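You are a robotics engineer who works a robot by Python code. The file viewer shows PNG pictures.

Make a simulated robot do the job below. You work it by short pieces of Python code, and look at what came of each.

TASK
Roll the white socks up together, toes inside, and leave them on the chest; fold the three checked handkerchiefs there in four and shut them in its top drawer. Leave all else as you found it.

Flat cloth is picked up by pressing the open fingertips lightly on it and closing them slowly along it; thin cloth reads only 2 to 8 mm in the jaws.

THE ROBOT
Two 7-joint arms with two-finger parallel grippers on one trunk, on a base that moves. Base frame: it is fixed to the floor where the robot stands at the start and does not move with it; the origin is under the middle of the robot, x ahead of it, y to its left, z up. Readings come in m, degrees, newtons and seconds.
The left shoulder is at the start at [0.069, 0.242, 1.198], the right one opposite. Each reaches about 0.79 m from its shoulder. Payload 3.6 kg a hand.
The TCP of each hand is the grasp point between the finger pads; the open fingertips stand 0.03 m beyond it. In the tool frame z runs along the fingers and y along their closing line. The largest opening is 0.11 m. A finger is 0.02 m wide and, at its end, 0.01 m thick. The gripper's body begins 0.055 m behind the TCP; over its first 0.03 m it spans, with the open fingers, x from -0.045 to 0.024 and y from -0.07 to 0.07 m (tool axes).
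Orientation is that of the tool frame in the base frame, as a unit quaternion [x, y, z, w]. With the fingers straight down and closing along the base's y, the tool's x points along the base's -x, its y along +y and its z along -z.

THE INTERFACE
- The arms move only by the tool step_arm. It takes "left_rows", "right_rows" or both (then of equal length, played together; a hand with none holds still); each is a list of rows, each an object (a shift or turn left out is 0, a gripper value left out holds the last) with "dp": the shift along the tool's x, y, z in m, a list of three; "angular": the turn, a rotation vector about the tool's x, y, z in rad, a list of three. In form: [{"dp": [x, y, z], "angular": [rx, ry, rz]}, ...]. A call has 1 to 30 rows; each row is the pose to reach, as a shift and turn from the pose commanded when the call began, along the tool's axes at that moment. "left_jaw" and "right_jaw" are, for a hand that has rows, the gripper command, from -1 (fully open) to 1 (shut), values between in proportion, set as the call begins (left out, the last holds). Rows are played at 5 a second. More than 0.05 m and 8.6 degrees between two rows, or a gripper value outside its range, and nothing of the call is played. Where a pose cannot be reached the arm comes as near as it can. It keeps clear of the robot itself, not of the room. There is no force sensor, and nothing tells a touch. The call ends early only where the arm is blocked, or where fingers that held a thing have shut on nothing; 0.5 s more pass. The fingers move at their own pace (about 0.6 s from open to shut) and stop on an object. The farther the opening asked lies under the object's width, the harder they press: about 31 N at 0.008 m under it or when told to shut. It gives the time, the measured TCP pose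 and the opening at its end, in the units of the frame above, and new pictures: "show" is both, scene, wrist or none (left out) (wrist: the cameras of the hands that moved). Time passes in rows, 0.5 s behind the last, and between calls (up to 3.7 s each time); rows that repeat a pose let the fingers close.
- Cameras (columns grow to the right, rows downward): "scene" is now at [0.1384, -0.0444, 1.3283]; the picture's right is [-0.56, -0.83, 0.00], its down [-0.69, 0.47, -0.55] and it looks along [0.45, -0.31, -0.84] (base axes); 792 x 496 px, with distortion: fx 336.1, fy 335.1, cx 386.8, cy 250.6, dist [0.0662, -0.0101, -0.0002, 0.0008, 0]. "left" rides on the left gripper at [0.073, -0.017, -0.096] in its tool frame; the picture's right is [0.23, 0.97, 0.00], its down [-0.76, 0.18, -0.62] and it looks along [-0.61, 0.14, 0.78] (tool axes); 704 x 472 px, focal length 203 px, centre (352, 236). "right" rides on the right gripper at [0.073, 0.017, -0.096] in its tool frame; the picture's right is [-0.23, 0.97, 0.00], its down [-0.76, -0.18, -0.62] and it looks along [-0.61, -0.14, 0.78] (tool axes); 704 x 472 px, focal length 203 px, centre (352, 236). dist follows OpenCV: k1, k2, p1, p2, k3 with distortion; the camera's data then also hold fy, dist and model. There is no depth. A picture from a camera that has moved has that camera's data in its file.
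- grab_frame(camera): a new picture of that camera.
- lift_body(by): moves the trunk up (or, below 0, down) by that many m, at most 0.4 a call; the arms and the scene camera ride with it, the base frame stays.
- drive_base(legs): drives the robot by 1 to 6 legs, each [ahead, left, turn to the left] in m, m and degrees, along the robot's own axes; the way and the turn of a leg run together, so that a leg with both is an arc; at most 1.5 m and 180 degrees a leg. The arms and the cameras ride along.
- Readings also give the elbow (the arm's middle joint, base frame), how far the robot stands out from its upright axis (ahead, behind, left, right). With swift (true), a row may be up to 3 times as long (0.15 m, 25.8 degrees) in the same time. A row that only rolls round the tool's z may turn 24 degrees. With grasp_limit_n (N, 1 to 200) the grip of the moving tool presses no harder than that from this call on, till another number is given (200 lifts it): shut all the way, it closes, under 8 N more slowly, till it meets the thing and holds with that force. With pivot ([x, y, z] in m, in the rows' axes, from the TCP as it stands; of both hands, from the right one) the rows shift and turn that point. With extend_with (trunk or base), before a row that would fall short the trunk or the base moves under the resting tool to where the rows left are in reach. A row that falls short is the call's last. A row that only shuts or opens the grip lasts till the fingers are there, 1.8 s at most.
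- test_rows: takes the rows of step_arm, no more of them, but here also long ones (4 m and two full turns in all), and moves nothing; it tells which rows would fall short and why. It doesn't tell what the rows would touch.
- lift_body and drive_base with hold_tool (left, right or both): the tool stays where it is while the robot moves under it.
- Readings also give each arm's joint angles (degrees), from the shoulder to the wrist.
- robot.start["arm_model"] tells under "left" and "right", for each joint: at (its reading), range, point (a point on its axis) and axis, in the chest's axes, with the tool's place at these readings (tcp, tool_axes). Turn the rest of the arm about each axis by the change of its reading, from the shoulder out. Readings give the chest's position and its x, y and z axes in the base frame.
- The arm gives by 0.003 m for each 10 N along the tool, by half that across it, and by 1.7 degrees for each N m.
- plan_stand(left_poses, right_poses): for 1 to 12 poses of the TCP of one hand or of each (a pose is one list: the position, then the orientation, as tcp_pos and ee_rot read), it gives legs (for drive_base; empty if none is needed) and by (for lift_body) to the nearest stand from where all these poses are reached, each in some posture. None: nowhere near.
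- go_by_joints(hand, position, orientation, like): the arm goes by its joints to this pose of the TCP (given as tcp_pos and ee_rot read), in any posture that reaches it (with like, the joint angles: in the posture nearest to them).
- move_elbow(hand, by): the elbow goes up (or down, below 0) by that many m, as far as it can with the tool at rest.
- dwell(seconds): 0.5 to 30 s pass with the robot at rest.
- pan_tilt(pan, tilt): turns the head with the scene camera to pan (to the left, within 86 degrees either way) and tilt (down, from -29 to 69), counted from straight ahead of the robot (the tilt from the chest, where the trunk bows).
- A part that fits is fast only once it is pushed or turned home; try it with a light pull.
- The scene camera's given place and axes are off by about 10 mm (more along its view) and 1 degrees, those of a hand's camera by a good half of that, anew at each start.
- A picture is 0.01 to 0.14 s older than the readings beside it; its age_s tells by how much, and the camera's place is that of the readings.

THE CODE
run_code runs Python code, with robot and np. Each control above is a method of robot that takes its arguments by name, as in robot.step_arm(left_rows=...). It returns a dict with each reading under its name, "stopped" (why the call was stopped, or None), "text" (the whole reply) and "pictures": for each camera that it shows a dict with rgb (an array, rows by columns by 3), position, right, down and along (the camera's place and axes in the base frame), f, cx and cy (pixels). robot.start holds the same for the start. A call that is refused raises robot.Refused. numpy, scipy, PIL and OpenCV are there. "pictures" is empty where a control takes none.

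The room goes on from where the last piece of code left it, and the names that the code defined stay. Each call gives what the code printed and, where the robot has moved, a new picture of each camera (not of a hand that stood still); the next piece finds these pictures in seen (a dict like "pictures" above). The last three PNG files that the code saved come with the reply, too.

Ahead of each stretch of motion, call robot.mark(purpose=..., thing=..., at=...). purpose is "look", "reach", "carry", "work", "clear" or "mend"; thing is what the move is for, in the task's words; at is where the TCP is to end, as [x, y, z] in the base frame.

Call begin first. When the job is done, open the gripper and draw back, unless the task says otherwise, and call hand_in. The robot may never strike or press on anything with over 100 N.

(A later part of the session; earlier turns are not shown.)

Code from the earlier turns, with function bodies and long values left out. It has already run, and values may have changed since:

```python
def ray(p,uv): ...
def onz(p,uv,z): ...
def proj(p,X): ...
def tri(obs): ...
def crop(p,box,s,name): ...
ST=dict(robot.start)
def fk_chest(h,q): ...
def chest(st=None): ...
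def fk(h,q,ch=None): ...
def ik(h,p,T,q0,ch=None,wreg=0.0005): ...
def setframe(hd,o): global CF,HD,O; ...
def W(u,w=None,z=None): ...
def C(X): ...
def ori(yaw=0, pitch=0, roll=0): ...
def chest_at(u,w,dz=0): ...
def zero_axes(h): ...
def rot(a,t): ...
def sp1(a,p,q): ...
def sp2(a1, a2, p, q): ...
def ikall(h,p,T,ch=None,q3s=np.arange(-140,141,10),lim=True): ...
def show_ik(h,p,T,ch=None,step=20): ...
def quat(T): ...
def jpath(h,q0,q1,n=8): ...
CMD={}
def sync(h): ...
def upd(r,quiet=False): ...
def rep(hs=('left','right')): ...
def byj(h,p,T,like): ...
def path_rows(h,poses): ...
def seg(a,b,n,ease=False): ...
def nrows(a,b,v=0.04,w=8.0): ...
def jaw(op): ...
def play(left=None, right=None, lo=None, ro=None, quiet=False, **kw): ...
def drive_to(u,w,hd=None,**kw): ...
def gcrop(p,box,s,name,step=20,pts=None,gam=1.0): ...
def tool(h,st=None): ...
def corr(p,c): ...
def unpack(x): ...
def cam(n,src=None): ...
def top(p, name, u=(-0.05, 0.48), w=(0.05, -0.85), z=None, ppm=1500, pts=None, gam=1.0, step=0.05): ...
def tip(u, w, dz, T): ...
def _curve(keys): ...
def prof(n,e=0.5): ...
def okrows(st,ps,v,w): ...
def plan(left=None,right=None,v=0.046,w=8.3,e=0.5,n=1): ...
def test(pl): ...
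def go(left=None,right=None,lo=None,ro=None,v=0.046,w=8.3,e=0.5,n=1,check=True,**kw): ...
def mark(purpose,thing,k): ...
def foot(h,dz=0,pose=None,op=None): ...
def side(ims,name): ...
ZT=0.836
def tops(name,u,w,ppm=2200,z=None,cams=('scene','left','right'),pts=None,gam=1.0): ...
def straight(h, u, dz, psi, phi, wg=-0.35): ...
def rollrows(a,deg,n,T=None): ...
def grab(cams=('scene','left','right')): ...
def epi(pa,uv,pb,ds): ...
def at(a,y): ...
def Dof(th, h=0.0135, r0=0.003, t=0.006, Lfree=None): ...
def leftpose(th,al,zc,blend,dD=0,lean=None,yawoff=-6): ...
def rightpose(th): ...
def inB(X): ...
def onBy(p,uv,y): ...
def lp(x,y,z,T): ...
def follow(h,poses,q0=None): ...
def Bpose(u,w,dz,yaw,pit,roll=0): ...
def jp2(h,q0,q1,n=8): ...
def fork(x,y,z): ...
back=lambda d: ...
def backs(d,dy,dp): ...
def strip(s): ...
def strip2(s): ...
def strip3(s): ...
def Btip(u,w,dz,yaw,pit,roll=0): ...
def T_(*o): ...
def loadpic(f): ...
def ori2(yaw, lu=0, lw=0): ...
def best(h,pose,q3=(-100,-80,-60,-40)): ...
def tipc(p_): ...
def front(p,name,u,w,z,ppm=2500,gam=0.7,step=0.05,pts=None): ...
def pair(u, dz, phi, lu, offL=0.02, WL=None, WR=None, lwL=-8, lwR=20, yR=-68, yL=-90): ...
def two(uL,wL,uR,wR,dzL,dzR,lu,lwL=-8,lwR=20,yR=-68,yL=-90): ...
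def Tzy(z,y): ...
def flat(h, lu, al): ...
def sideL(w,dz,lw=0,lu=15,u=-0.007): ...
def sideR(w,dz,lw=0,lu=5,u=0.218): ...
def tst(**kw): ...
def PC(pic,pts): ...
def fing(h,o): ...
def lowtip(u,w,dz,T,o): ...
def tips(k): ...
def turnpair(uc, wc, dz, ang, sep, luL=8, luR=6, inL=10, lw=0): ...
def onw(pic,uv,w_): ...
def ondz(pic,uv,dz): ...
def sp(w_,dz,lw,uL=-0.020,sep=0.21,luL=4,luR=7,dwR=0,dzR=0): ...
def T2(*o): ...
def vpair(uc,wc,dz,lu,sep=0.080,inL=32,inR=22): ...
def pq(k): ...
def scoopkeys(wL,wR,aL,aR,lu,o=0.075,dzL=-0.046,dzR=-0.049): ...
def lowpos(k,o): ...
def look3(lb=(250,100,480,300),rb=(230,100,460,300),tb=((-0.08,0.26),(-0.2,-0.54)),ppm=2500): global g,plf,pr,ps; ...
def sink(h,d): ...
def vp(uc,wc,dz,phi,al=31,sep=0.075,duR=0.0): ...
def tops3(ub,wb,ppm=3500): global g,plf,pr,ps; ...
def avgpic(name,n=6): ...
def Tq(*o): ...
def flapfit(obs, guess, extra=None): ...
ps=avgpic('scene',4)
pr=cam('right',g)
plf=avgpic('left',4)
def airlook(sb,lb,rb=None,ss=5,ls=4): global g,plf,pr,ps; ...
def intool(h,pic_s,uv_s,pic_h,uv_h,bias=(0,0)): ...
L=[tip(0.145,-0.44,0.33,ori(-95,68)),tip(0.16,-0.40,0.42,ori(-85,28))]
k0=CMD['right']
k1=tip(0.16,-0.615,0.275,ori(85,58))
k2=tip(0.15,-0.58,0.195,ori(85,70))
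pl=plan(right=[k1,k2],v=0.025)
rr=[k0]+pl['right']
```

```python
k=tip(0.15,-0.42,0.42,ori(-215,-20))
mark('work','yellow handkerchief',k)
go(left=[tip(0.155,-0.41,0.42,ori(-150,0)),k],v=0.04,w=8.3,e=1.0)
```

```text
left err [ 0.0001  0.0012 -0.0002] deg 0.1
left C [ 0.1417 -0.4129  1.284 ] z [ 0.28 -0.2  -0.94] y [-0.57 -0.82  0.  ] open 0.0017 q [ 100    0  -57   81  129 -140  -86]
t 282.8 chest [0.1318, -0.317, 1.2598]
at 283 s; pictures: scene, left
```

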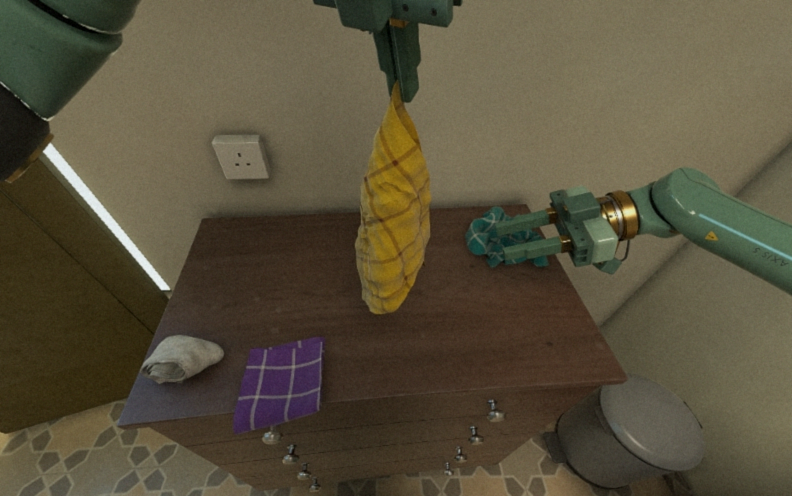

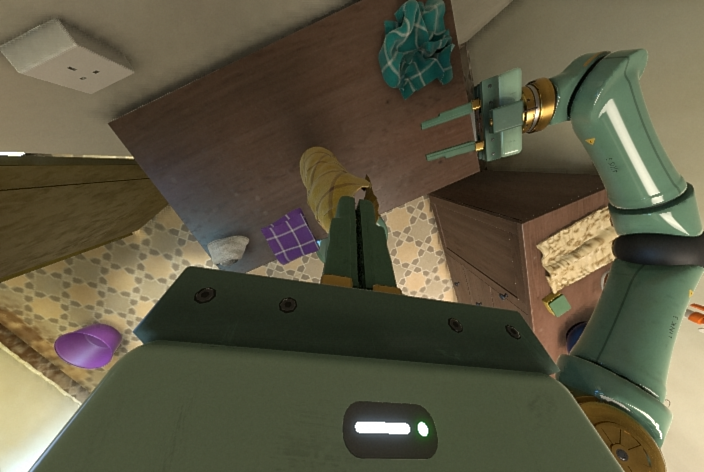

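```python
airlook((330,50,490,310),(260,0,480,240),(230,60,500,300),ss=4,ls=4)
```

```text
at 285 s; pictures: s.png, l.png, r.png
```

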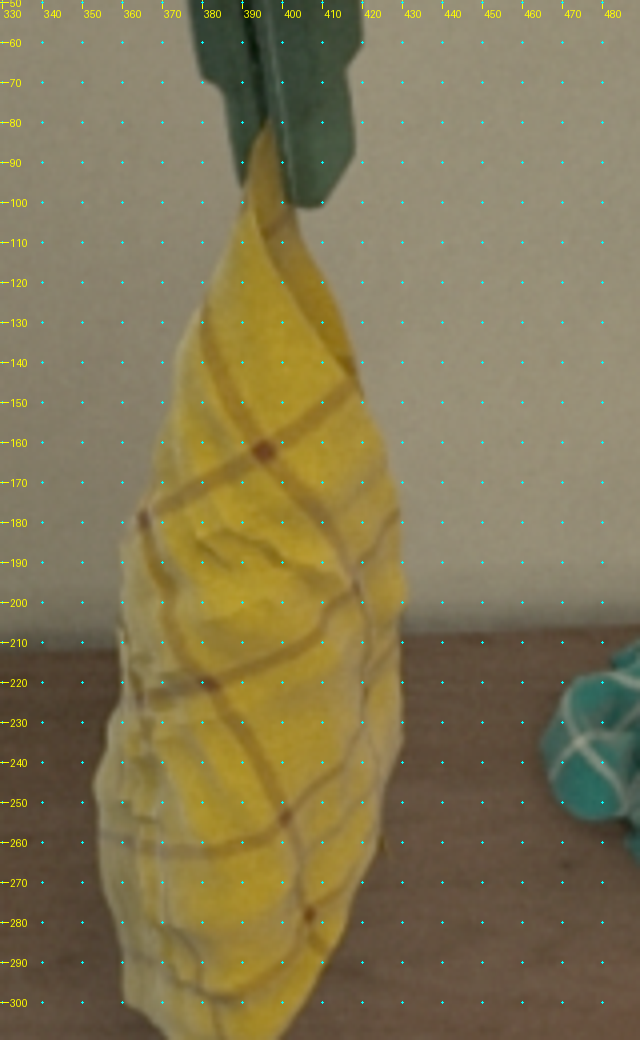

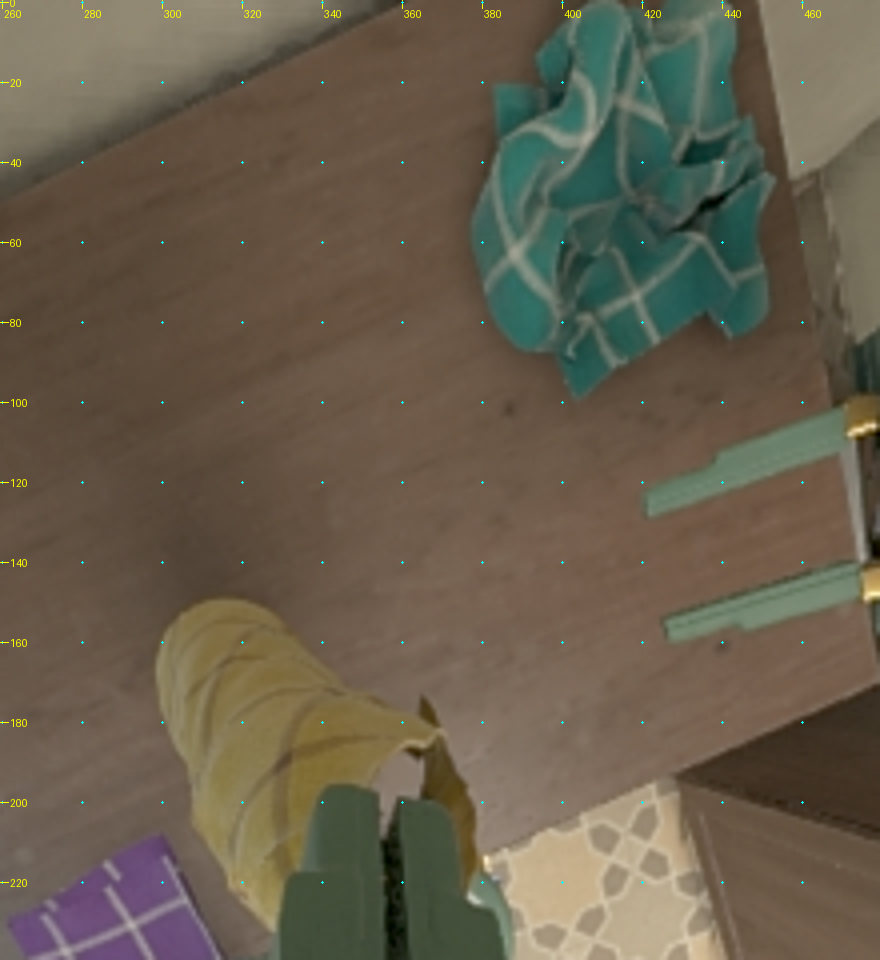

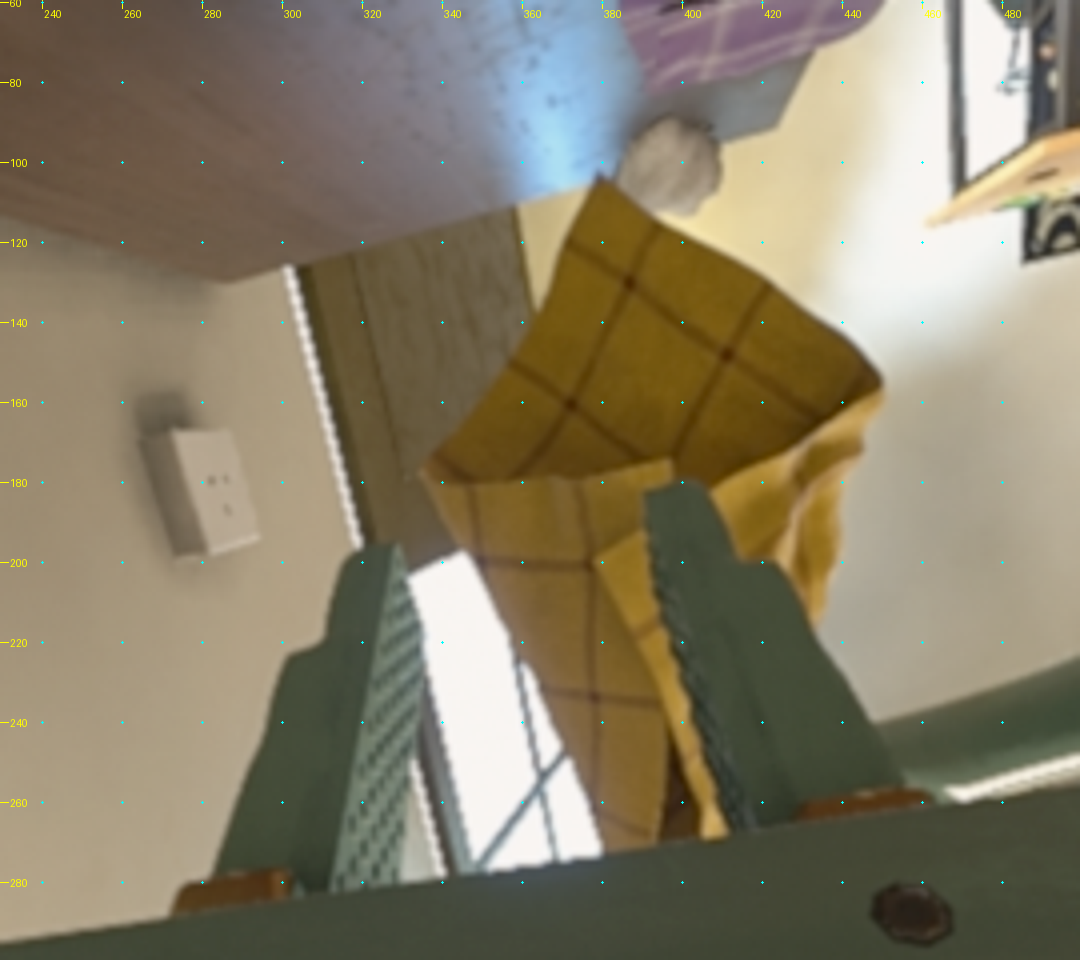

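```python
print('a',Tq((pr,(378,198)),(plf,(365,173))))
print('c',Tq((pr,(397,174)),(plf,(370,184))))
for nm,uv in (('a',(378,198)),('c',(397,174)),('a stripe end',(388,220)),('c cross',(377,200.5))):
    for w_ in (-0.44,-0.455,-0.47,-0.485):
        X=onw(pr,uv,w_); P=W(X[0],X[1],X[2]+ZT)
        print(nm,np.round(X,3),np.round(np.ravel(proj(plf,P))),np.round(np.ravel(proj(ps,P))))
gcrop(plf,(335,160,400,230),12,'l.png',gam=0.7,step=10); gcrop(ps,(390,170,450,300),8,'s.png',gam=0.6,step=10)
```

```text
a (array([ 0.151, -0.458,  0.213]), array([2.8, 2.2]))
c (array([ 0.126, -0.462,  0.188]), array([4.8, 3.1]))
a [ 0.149 -0.44   0.216] [357. 181.] [409. 234.]
a [ 0.148 -0.455  0.214] [365. 178.] [420. 235.]
a [ 0.147 -0.47   0.211] [373. 175.] [430. 236.]
a [ 0.146 -0.485  0.209] [382. 172.] [440. 238.]
c [ 0.12 -0.44  0.19] [361. 195.] [411. 261.]
c [ 0.12  -0.455  0.189] [369. 191.] [421. 261.]
c [ 0.121 -0.47   0.188] [376. 188.] [431. 260.]
c [ 0.121 -0.485  0.187] [384. 184.] [441. 260.]
a stripe end [ 0.141 -0.44   0.248] [361. 188.] [412. 222.]
a stripe end [ 0.14  -0.455  0.244] [370. 184.] [423. 224.]
a stripe end [ 0.139 -0.47   0.24 ] [378. 180.] [433. 226.]
a stripe end [ 0.139 -0.485  0.236] [387. 176.] [444. 228.]
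c cross [ 0.151 -0.44   0.219] [356. 180.] [409. 232.]
c cross [ 0.15  -0.455  0.216] [365. 177.] [420. 233.]
c cross [ 0.148 -0.47   0.214] [373. 174.] [430. 234.]
c cross [ 0.147 -0.485  0.212] [382. 171.] [440. 236.]
at 285 s; pictures: l.png, s.png
```

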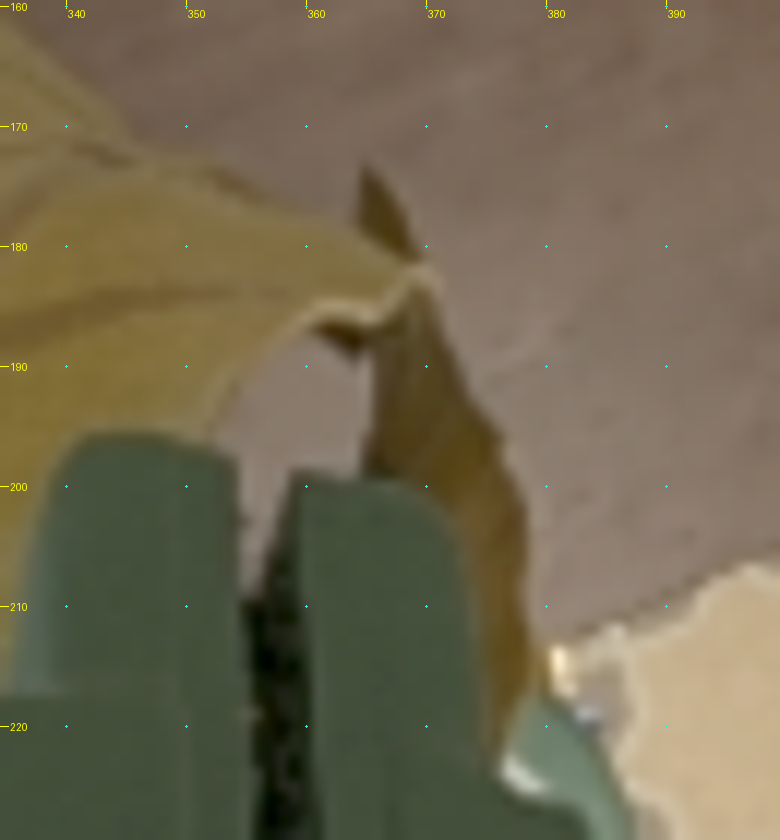

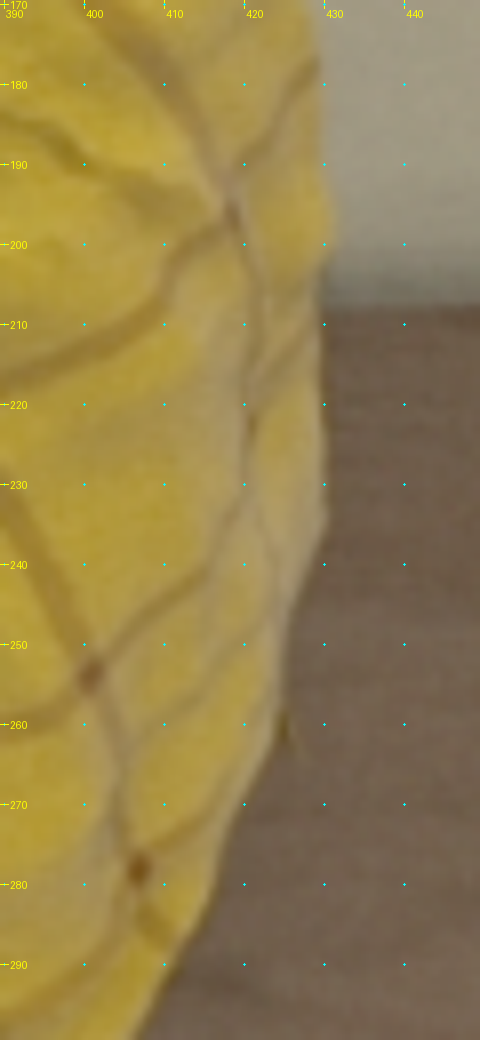

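```python
kL=tip(0.16,-0.42,0.42,ori(-272,-20))
kR=tip(0.147,-0.515,0.222,ori(113,72))
mark('reach','yellow handkerchief',tip(0.11,-0.43,0.21,ori(113,72)))
print(best('left',kL)[:3],best('right',kR)[:3])
go(left=[kL],right=[kR],ro=0.028,v=0.02,w=6,e=1.0)
```

```text
[[126, 5, -100, 64, 161, -97, 175], [114, 5, -80, 64, 148, -111, -172], [104, 1, -60, 64, 140, -129, -159]] [[86, 43, -100, 65, -165, -102, -75], [75, 43, -80, 65, -176, -106, -65], [65, 40, -60, 65, 175, -114, -55]]
left err [0.0004 0.0009 0.    ] deg 0.3
right err [-0.0002 -0.0004 -0.0008] deg 0.4
left C [ 0.1607 -0.4088  1.2842] z [-0.01 -0.34 -0.94] y [-1.    0.03 -0.  ] open 0.0017 q [  97   -4  -46   64  138 -146 -147]
right C [ 0.158  -0.5417  1.0665] z [-0.37  0.88 -0.31] y [-0.92 -0.39  0.  ] open 0.0281 q [  52   28  -25   66  164 -137  -30]
t 288.4 chest [0.1319, -0.3169, 1.2606]
at 288 s; pictures: scene, right, left
```

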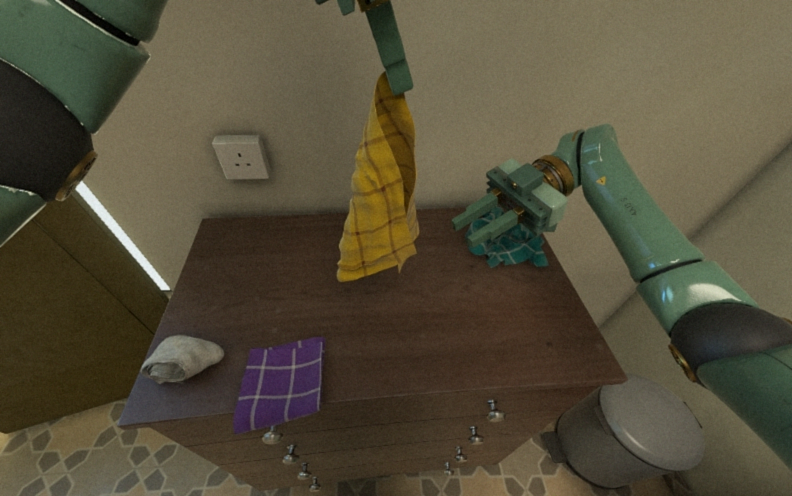

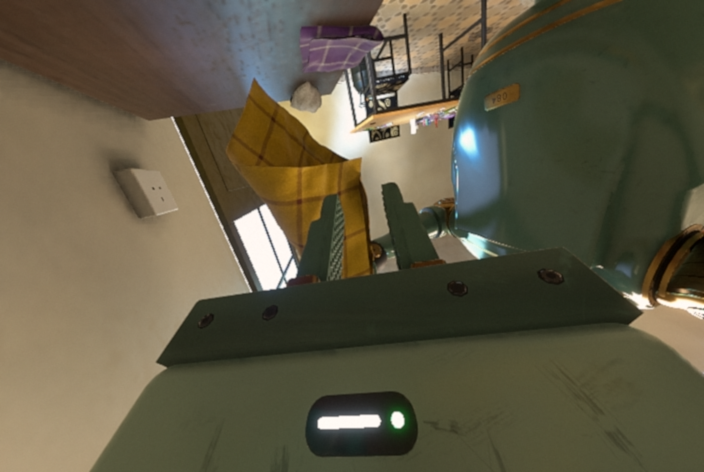

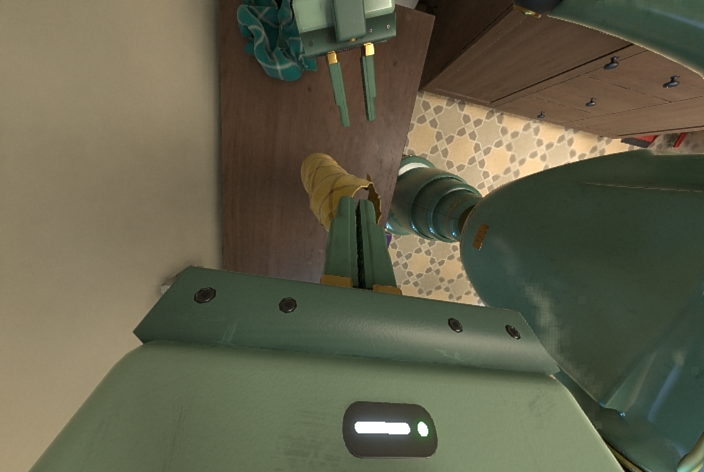

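```python
airlook((350,170,530,330),(280,130,460,270),(280,100,460,290),ss=5,ls=5)
```

```text
at 289 s; pictures: s.png, l.png, r.png
```

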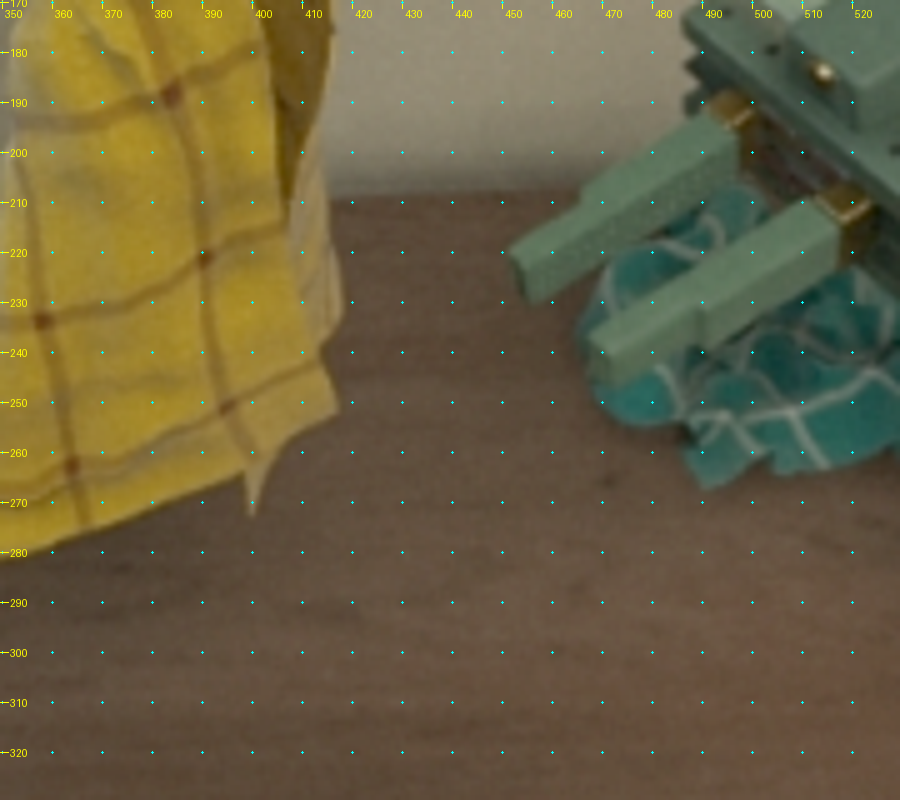

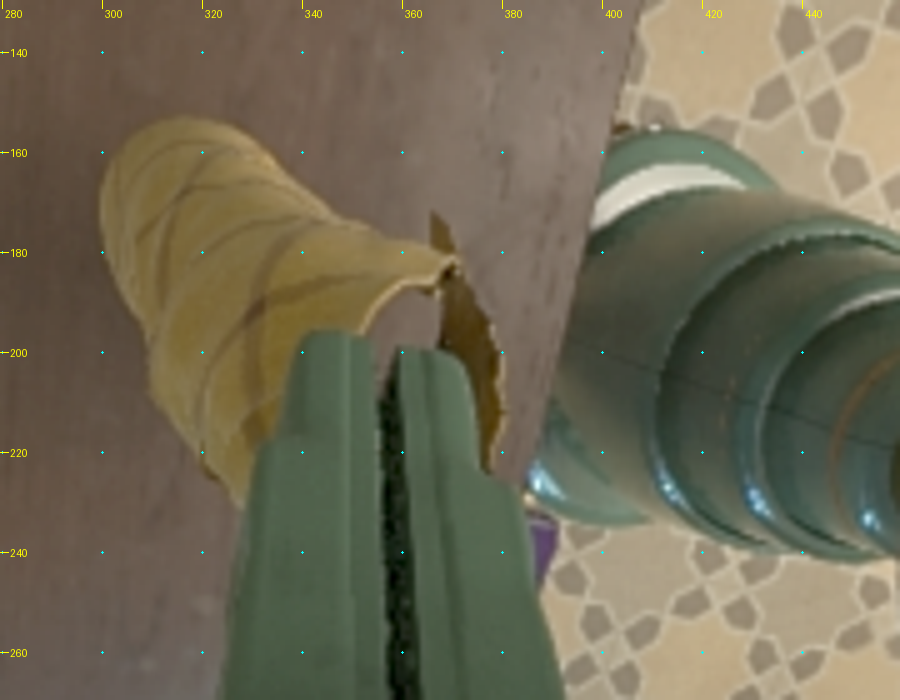

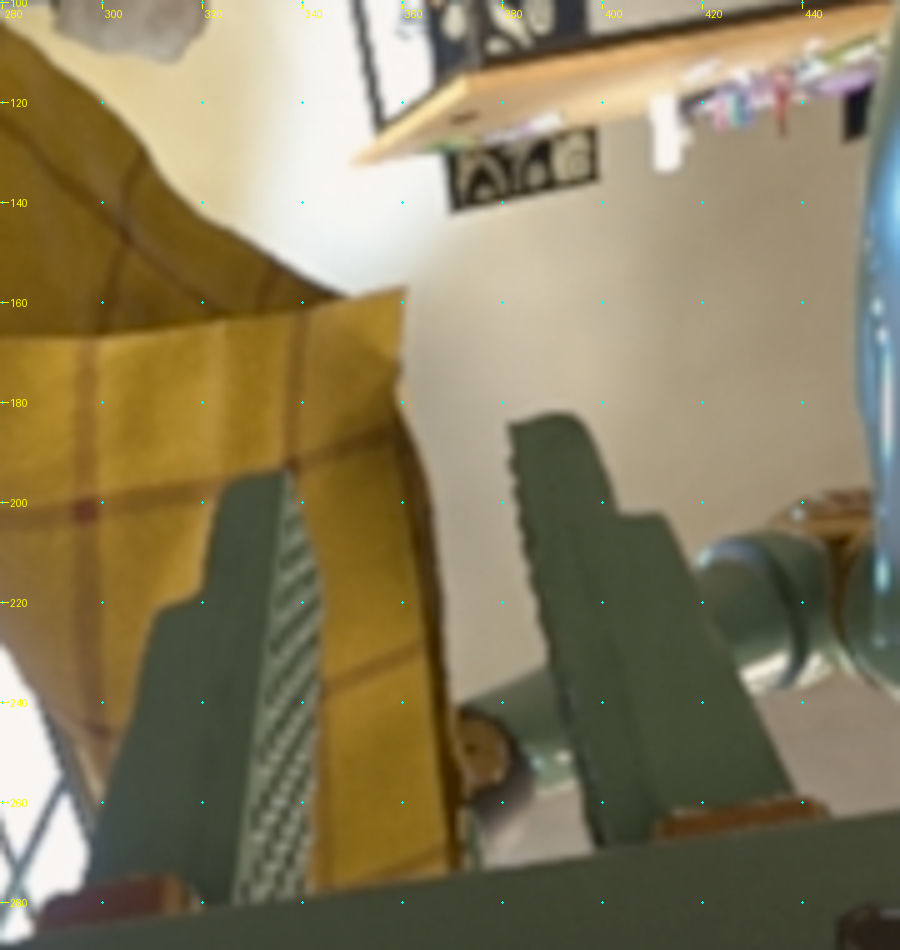

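```python
A=Tq((ps,(417.5,252)),(pr,(358.5,177)),(plf,(366,172))); print(A)
print(Tq((ps,(417.5,252)),(pr,(358.5,177))))
print('stripe end',Tq((ps,(413,242)),(pr,(363,197))))
print('c',Tq((ps,(400,273)),(pr,(361,157))))
p,T=tool('right')
for x,y in ((-0.01,0.014),(-0.01,0.024),(0.01,0.024),(-0.01,-0.014),(0.01,-0.014)): print((x,y),np.round(np.ravel(proj(ps,p+T@np.array([x,y,0.03]))),1))
print(intool('right',ps,(417.5,252),pr,(358.5,177)), intool('right',ps,(413,242),pr,(363,197)), intool('right',ps,(400,273),pr,(361,157)))
```

```text
(array([ 0.125, -0.447,  0.208]), array([2. , 3.4, 3.1]))
(array([ 0.121, -0.448,  0.209]), array([0.6, 0.9]))
stripe end (array([ 0.119, -0.44 ,  0.232]), array([0.1, 0.2]))
c (array([ 0.103, -0.421,  0.19 ]), array([1.9, 2.6]))
(-0.01, 0.014) [467.  232.4]
(-0.01, 0.024) [471.5 237. ]
(0.01, 0.024) [472.2 244.8]
(-0.01, -0.014) [455.2 220.1]
(0.01, -0.014) [456.4 228.2]
(array([-0.0111, -0.002 ,  0.0724]), array([0.6, 0.9])) (array([-0.0355, -0.0032,  0.0729]), array([0.1, 0.2])) (array([-0.003 ,  0.0042,  0.1086]), array([1.9, 2.6]))
at 289 s; pictures: none, as the robot has not moved
```

```python
p,T=CMD['right']
k1=(p+T@np.array([-0.017,0.003,0.05]),T); k2=(p+T@np.array([-0.018,0.003,0.093]),T)
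mark('reach','yellow handkerchief',k2)
go(right=[k1,k2],v=0.02,ro=0.026)
airlook((370,200,470,290),(320,130,420,230),(300,140,420,260),ss=8,ls=7)
```

```text
right err [-0.0005  0.0003  0.0006] deg 0.4
right C [ 0.1181 -0.4556  1.0563] z [-0.37  0.88 -0.31] y [-0.92 -0.39  0.  ] open 0.0251 q [  42   21  -23   82  149 -123  -29]
t 290.3 chest [0.1319, -0.3168, 1.2606]
at 291 s; pictures: scene, right, s.png, l.png, r.png
```

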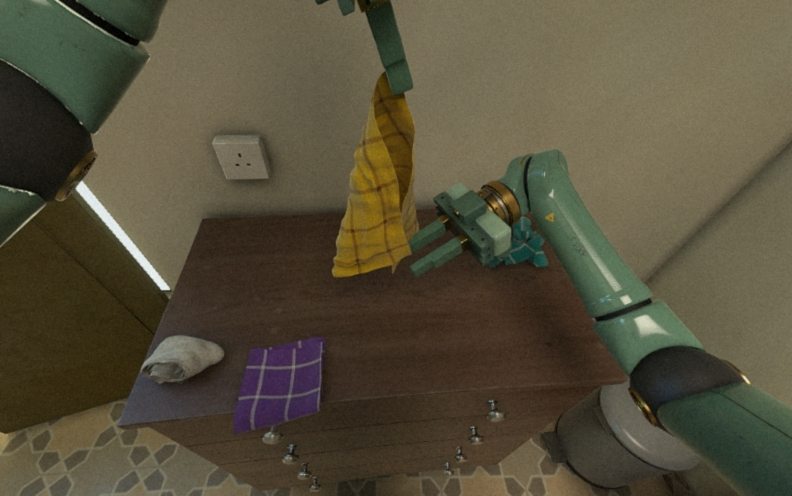

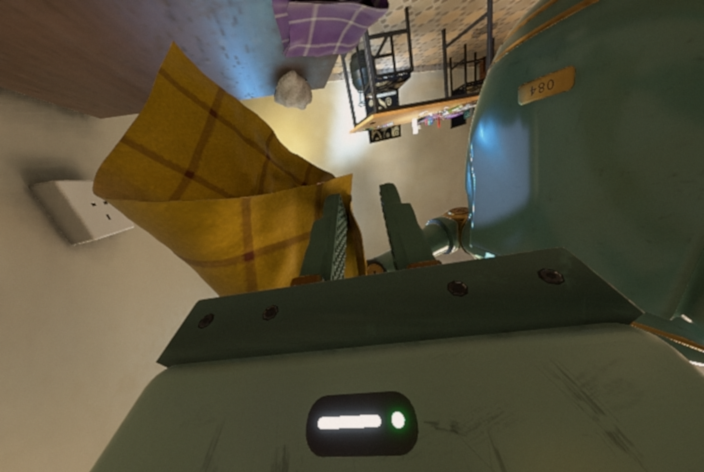

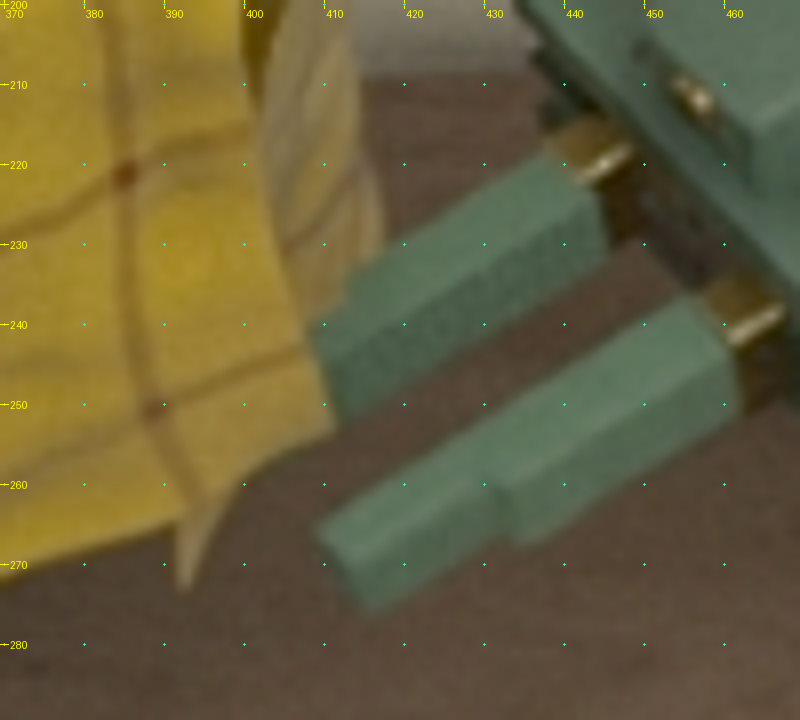

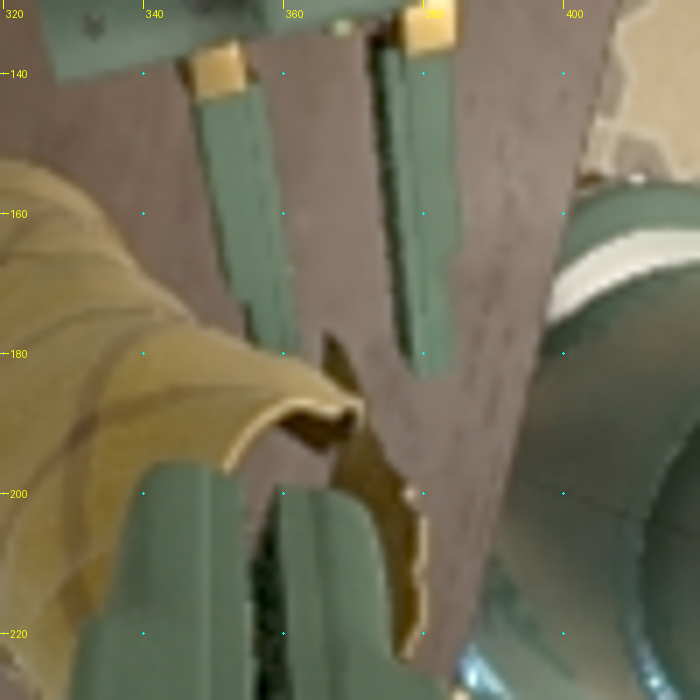

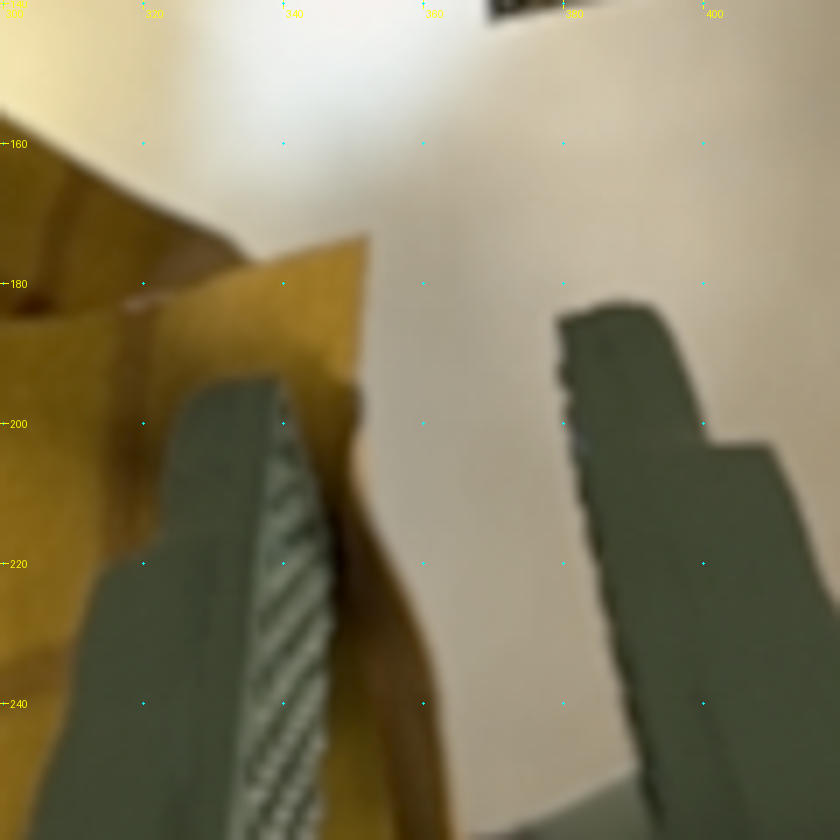

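```python
print(intool('right',ps,(411.5,253),pr,(351,197)), intool('right',ps,(407.5,243),pr,(355,222)), intool('right',ps,(392.5,273),pr,(352,173)))
p,T=CMD['right']
k=(p+T@np.array([0.0,0.004,0.008]),T)
play(None,[k,k,k],ro=0.016)
airlook((370,200,470,290),(320,130,420,230),(300,140,420,260),ss=8,ls=7)
```

```text
(array([ 0.0101, -0.0068, -0.0118]), array([1.8, 4.2])) (array([-0.01  , -0.0095, -0.0116]), array([3., 6.])) (array([ 0.014 , -0.0024,  0.0245]), array([1.3, 2.5]))
right err [-0.0009  0.0004  0.0002] deg 0.3
right C [ 0.1111 -0.4501  1.0534] z [-0.37  0.87 -0.31] y [-0.92 -0.39  0.  ] open 0.0155 q [  41   21  -23   84  148 -122  -29]
t 291.8 chest [0.1318, -0.3168, 1.2606]
at 292 s; pictures: scene, right, s.png, l.png, r.png
```

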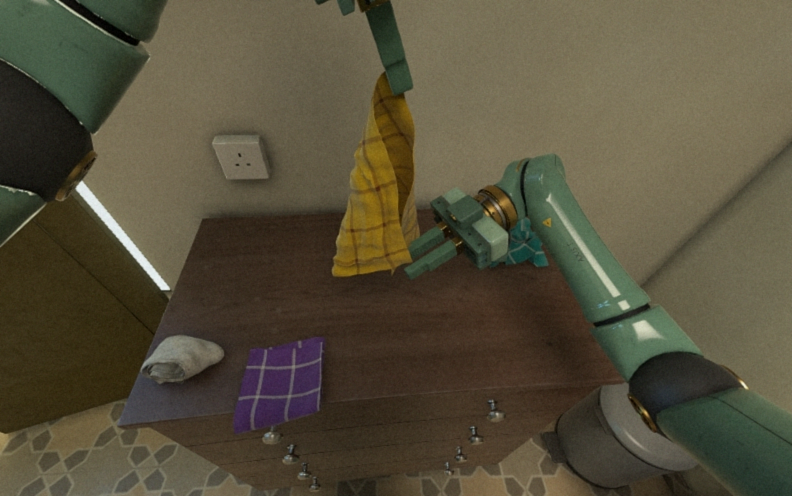

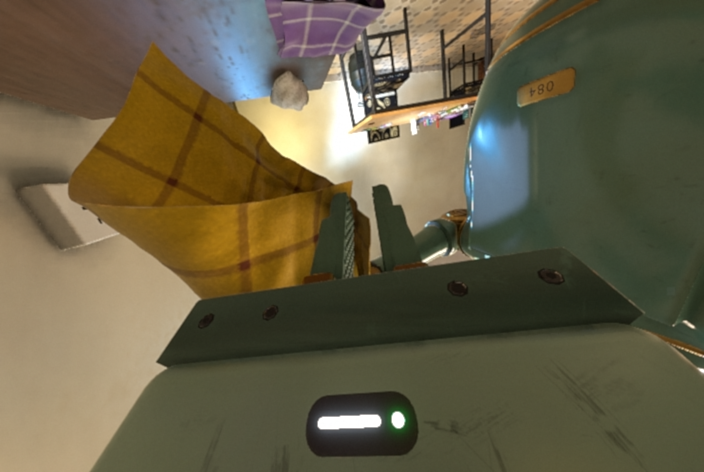

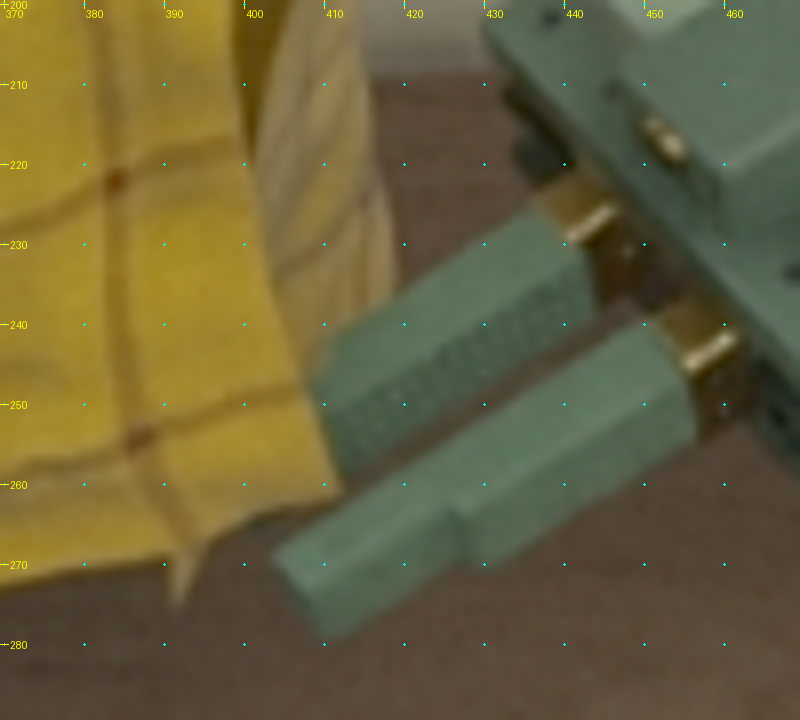

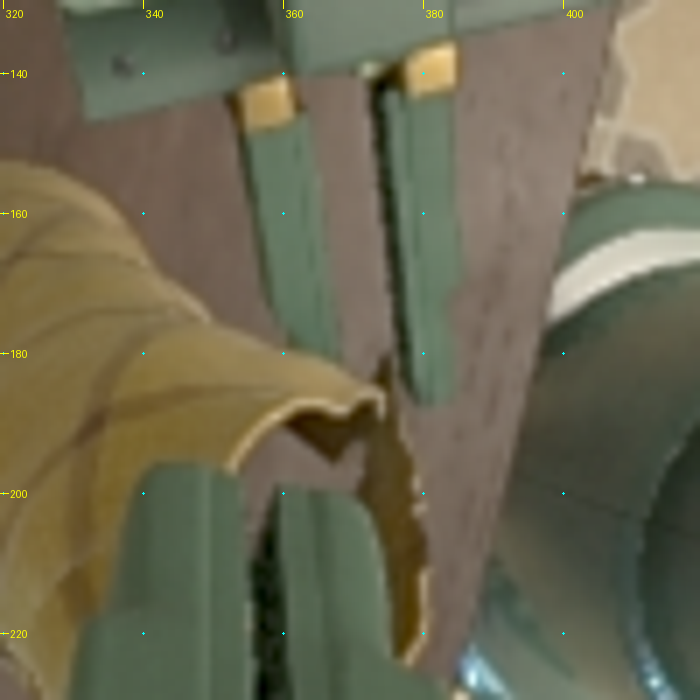

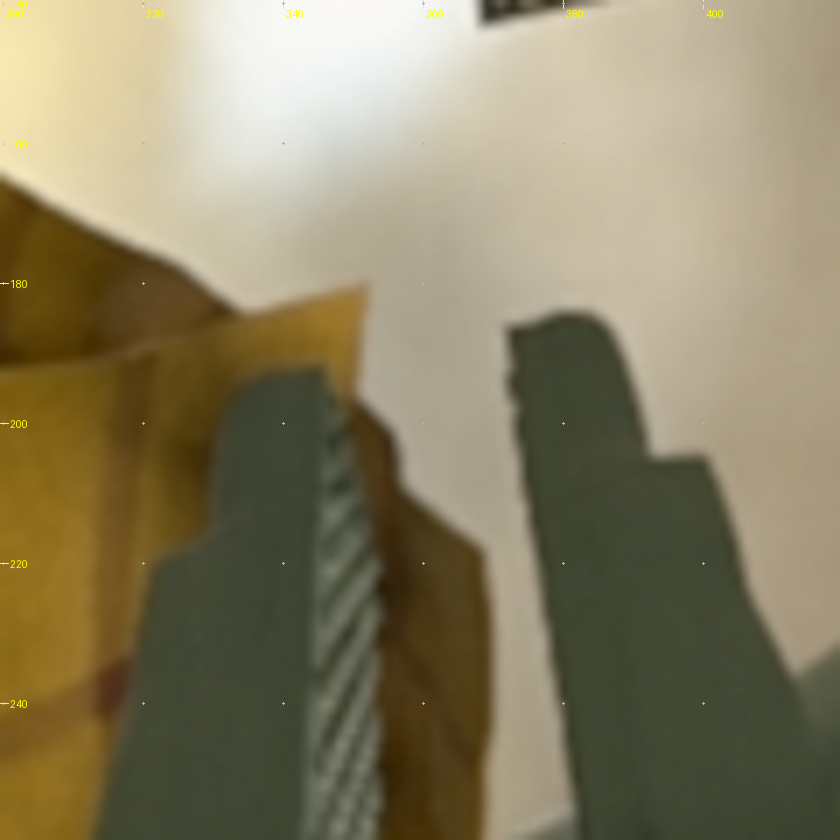

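```python
print(intool('right',ps,(412,261),pr,(357,205)), intool('right',ps,(412,261),pr,(368,218)))
play(None,[CMD['right']]*2,ro=0.0,grasp_limit_n=25)
airlook((370,200,470,290),(320,130,420,230),(300,140,420,260),ss=8,ls=7)
```

```text
(array([ 0.0073, -0.0015, -0.0156]), array([0.6, 1.3])) (array([-0.0026,  0.0032, -0.0145]), array([1.3, 2.8]))
right err [-0.0004  0.0001  0.0002] deg 0.2
right C [ 0.1116 -0.4503  1.0534] z [-0.37  0.87 -0.31] y [-0.92 -0.39  0.  ] open 0.0017 q [  41   21  -23   84  148 -122  -29]
t 293.2 chest [0.1319, -0.3168, 1.2606]
at 294 s; pictures: scene, right, s.png, l.png, r.png
```

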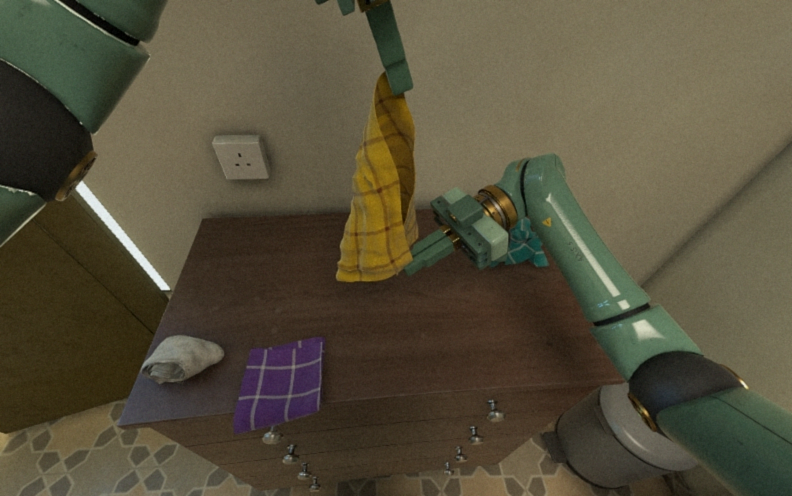

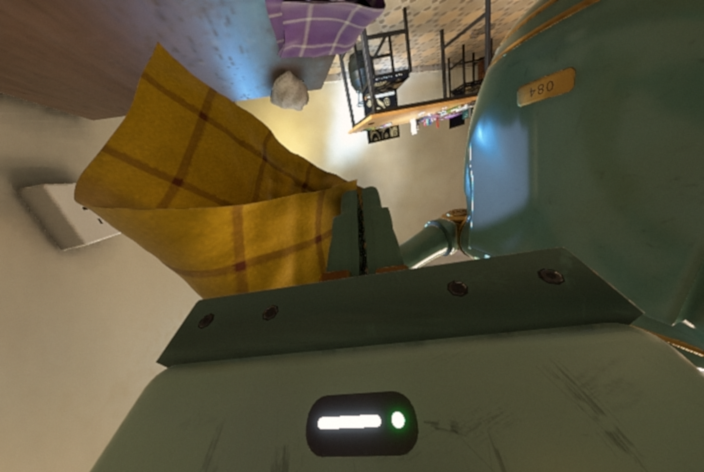

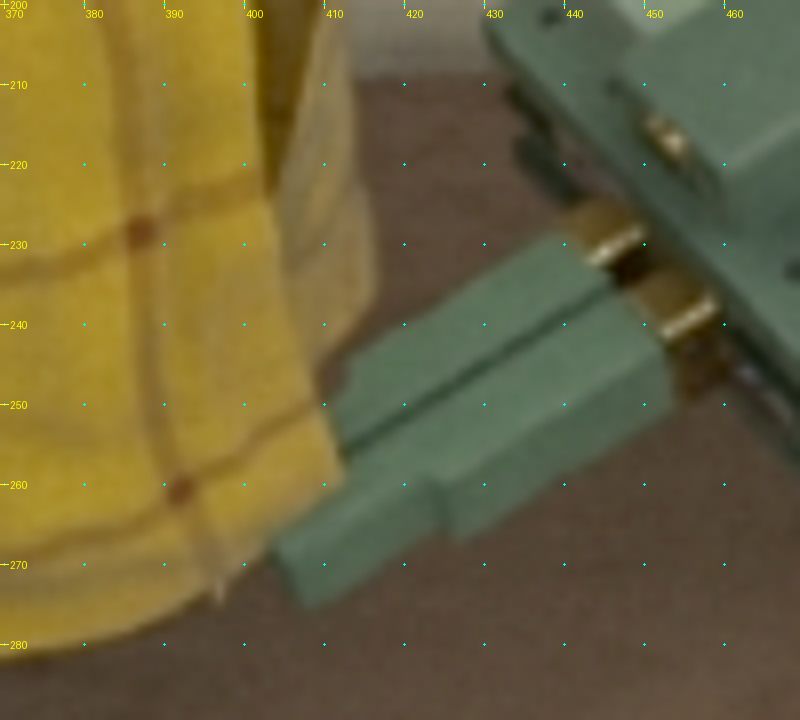

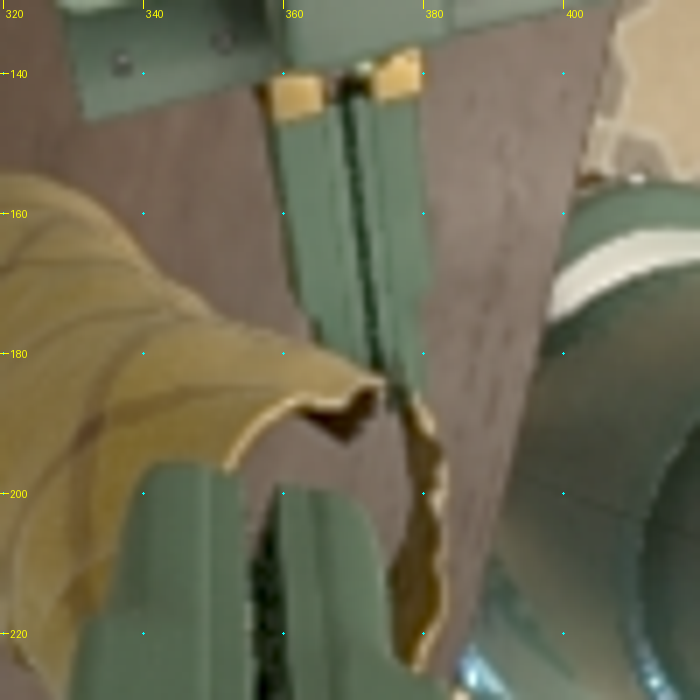

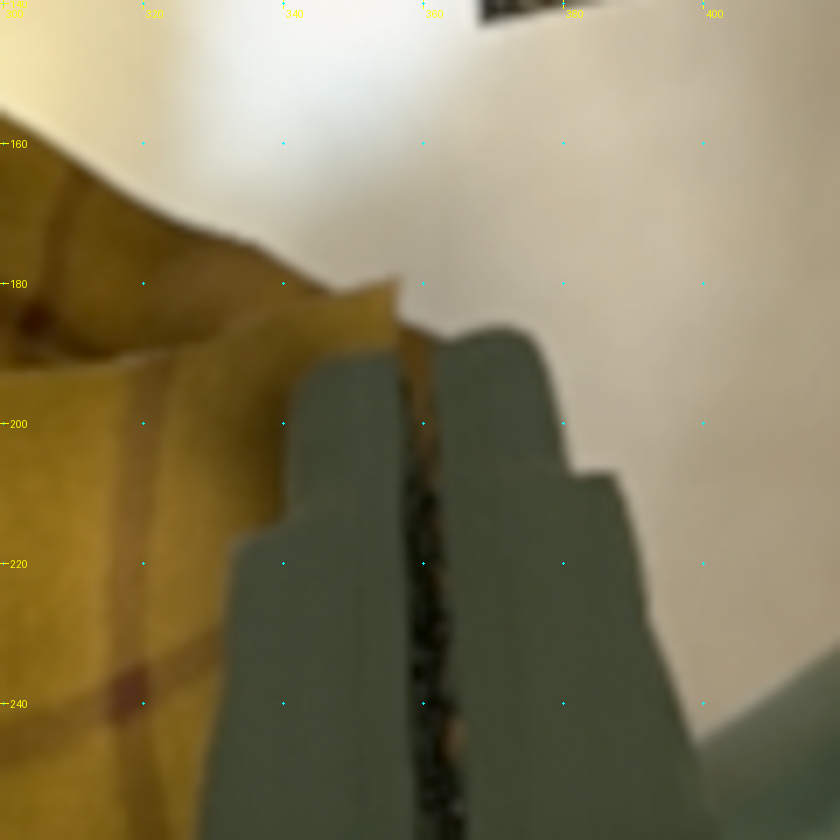

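```python
L=[tip(0.15,-0.37,0.39,ori(-210,-10)),tip(0.13,-0.33,0.35,ori(-150,0)),tip(0.11,-0.31,0.31,ori(-90,0))]
Rr=[tip(0.12,-0.49,0.24,ori(105,55)),tip(0.12,-0.515,0.28,ori(98,30)),tip(0.11,-0.515,0.31,ori(90,5))]
pl=plan(left=L,right=Rr,v=0.04); print(len(pl['left']),test(pl)[:500])
print([round(float(np.linalg.norm(tips(a)-tips(b))),3) for a,b in zip(pl['left'],pl['right'])])
B=-0.362
tk=[turnpair(0.105,B-0.02,0.295,45,0.205,2,6,0),turnpair(0.095,B+0.03,0.28,90,0.208,0,7,0)]
lay=[sp(B-0.03,0.222,-12,luL=0),sp(B-0.10,0.17,-20,luL=0),sp(B-0.225,0.10,-30,luL=0),sp(B-0.125,0.063,-33,luL=0),sp(B-0.073,0.023,-36,luL=0)]
print(tst(left=L+[k[0] for k in tk+lay],right=Rr+[k[1] for k in tk+lay],v=0.1,w=17)[:700])
```

```text
28 left hand would fall short: row 28 (row 28: joint 6, 7 at its end (1 is at the shoulder); short by 0.003 m and 129.0 degrees; another posture of the arm reaches the last pose; with extend_with the robot looks for a place from which the rows are in reach)
[0.216, 0.212, 0.208, 0.204, 0.201, 0.199, 0.197, 0.195, 0.194, 0.192, 0.191, 0.191, 0.191, 0.192, 0.193, 0.195, 0.197, 0.198, 0.199, 0.201, 0.202, 0.203, 0.204, 0.204, 0.205, 0.205, 0.205, 0.205]
left hand would fall short: row 14, 15, 16, 17, 18, 19, 20, 21, 22, 23, 24, 25, 26, 27 (row 14: joint 6, 7 at its end (1 is at the shoulder); short by 0.004 m and 121.0 degrees; another posture of the arm reaches the last pose; with extend_with the robot looks for a place from which the rows are in reach) right hand would fall short: row 18, 19, 20 (row 18: the arm would meet the other arm; short by 0.062 m and 8.0 degrees; another posture of the arm reaches the last pose; with extend_with the robot looks for a place from which the rows are in reach)
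at 294 s; pictures: scene
```

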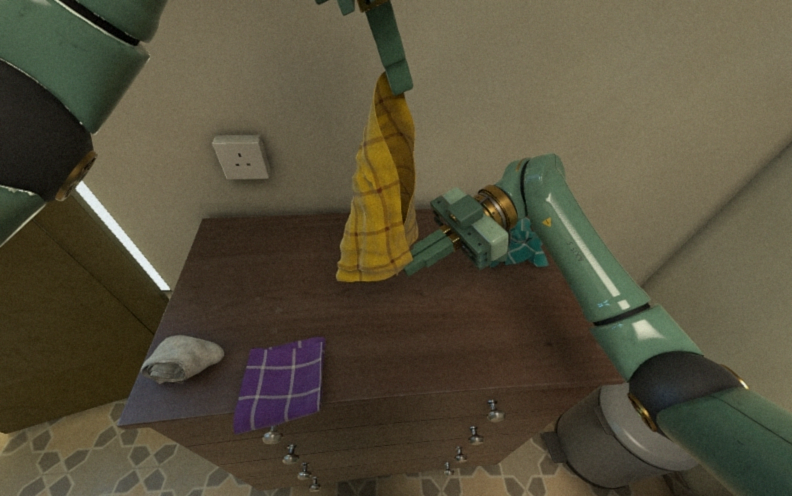

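```python
print(ST['left_elbow'],ST['right_elbow'])
for pL,pR in ((12,10),(20,15),(28,20)):
    L=[tip(0.15,-0.37,0.39,ori2(-210,3,-18)),tip(0.13,-0.33,0.35,ori2(-150,0,-pL)),tip(0.11,-0.31,0.31,ori(-90,pL))]
    Rr=[tip(0.12,-0.49,0.24,ori(105,55)),tip(0.12,-0.515,0.28,ori(98,32)),tip(0.11,-0.515,0.31,ori(90,pR))]
    print(pL,pR,tst(left=L,right=Rr,v=0.04,w=8.3)[:300])
    print('   ',tst(left=L+[k[0] for k in tk+lay],right=Rr+[k[1] for k in tk+lay],v=0.1,w=17)[:500])
```

```text
[0.501, -0.207, 1.2878] [0.2522, -0.702, 1.0359]
12 10 left hand would fall short: row 28 (row 28: joint 6, 7 at its end (1 is at the shoulder); short by 0.002 m and 130.0 degrees; another posture of the arm reaches the last pose; with extend_with the robot looks for a place from which the rows are in reach)
    left hand would fall short: row 14, 15, 16, 17, 18, 19, 20, 21, 22, 23, 24, 25, 26, 27 (row 14: joint 6, 7 at its end (1 is at the shoulder); short by 0.004 m and 120.0 degrees; another posture of the arm reaches the last pose; with extend_with the robot looks for a place from which the rows are in reach) right hand would fall short: row 18 (row 18: the arm would meet the other arm; short by 0.056 m and 7.0 degrees; another posture of the arm reaches the last pose; with extend_with the robot loo
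20 15 left hand would fall short: row 28 (row 28: joint 6, 7 at its end (1 is at the shoulder); short by 0.001 m and 130.0 degrees; another posture of the arm reaches the last pose; with extend_with the robot looks for a place from which the rows are in reach)
    left hand would fall short: row 14, 15, 16, 17, 18, 19, 20, 21, 22, 23, 24, 25, 26, 27 (row 14: joint 6, 7 at its end (1 is at the shoulder); short by 0.004 m and 119.0 degrees; another posture of the arm reaches the last pose; with extend_with the robot looks for a place from which the rows are in reach)
28 20 left hand would fall short: row 28 (row 28: joint 6, 7 at its end (1 is at the shoulder); short by 0.002 m and 130.0 degrees; another posture of the arm reaches the last pose; with extend_with the robot looks for a place from which the rows are in reach)
    left hand would fall short: row 14, 15, 16, 17, 18, 19, 20, 21, 22, 23, 24, 25, 26, 27, 28 (row 14: joint 6, 7 at its end (1 is at the shoulder); short by 0.004 m and 128.0 degrees; another posture of the arm reaches the last pose; with extend_with the robot looks for a place from which the rows are in reach)
at 294 s; pictures: scene
```

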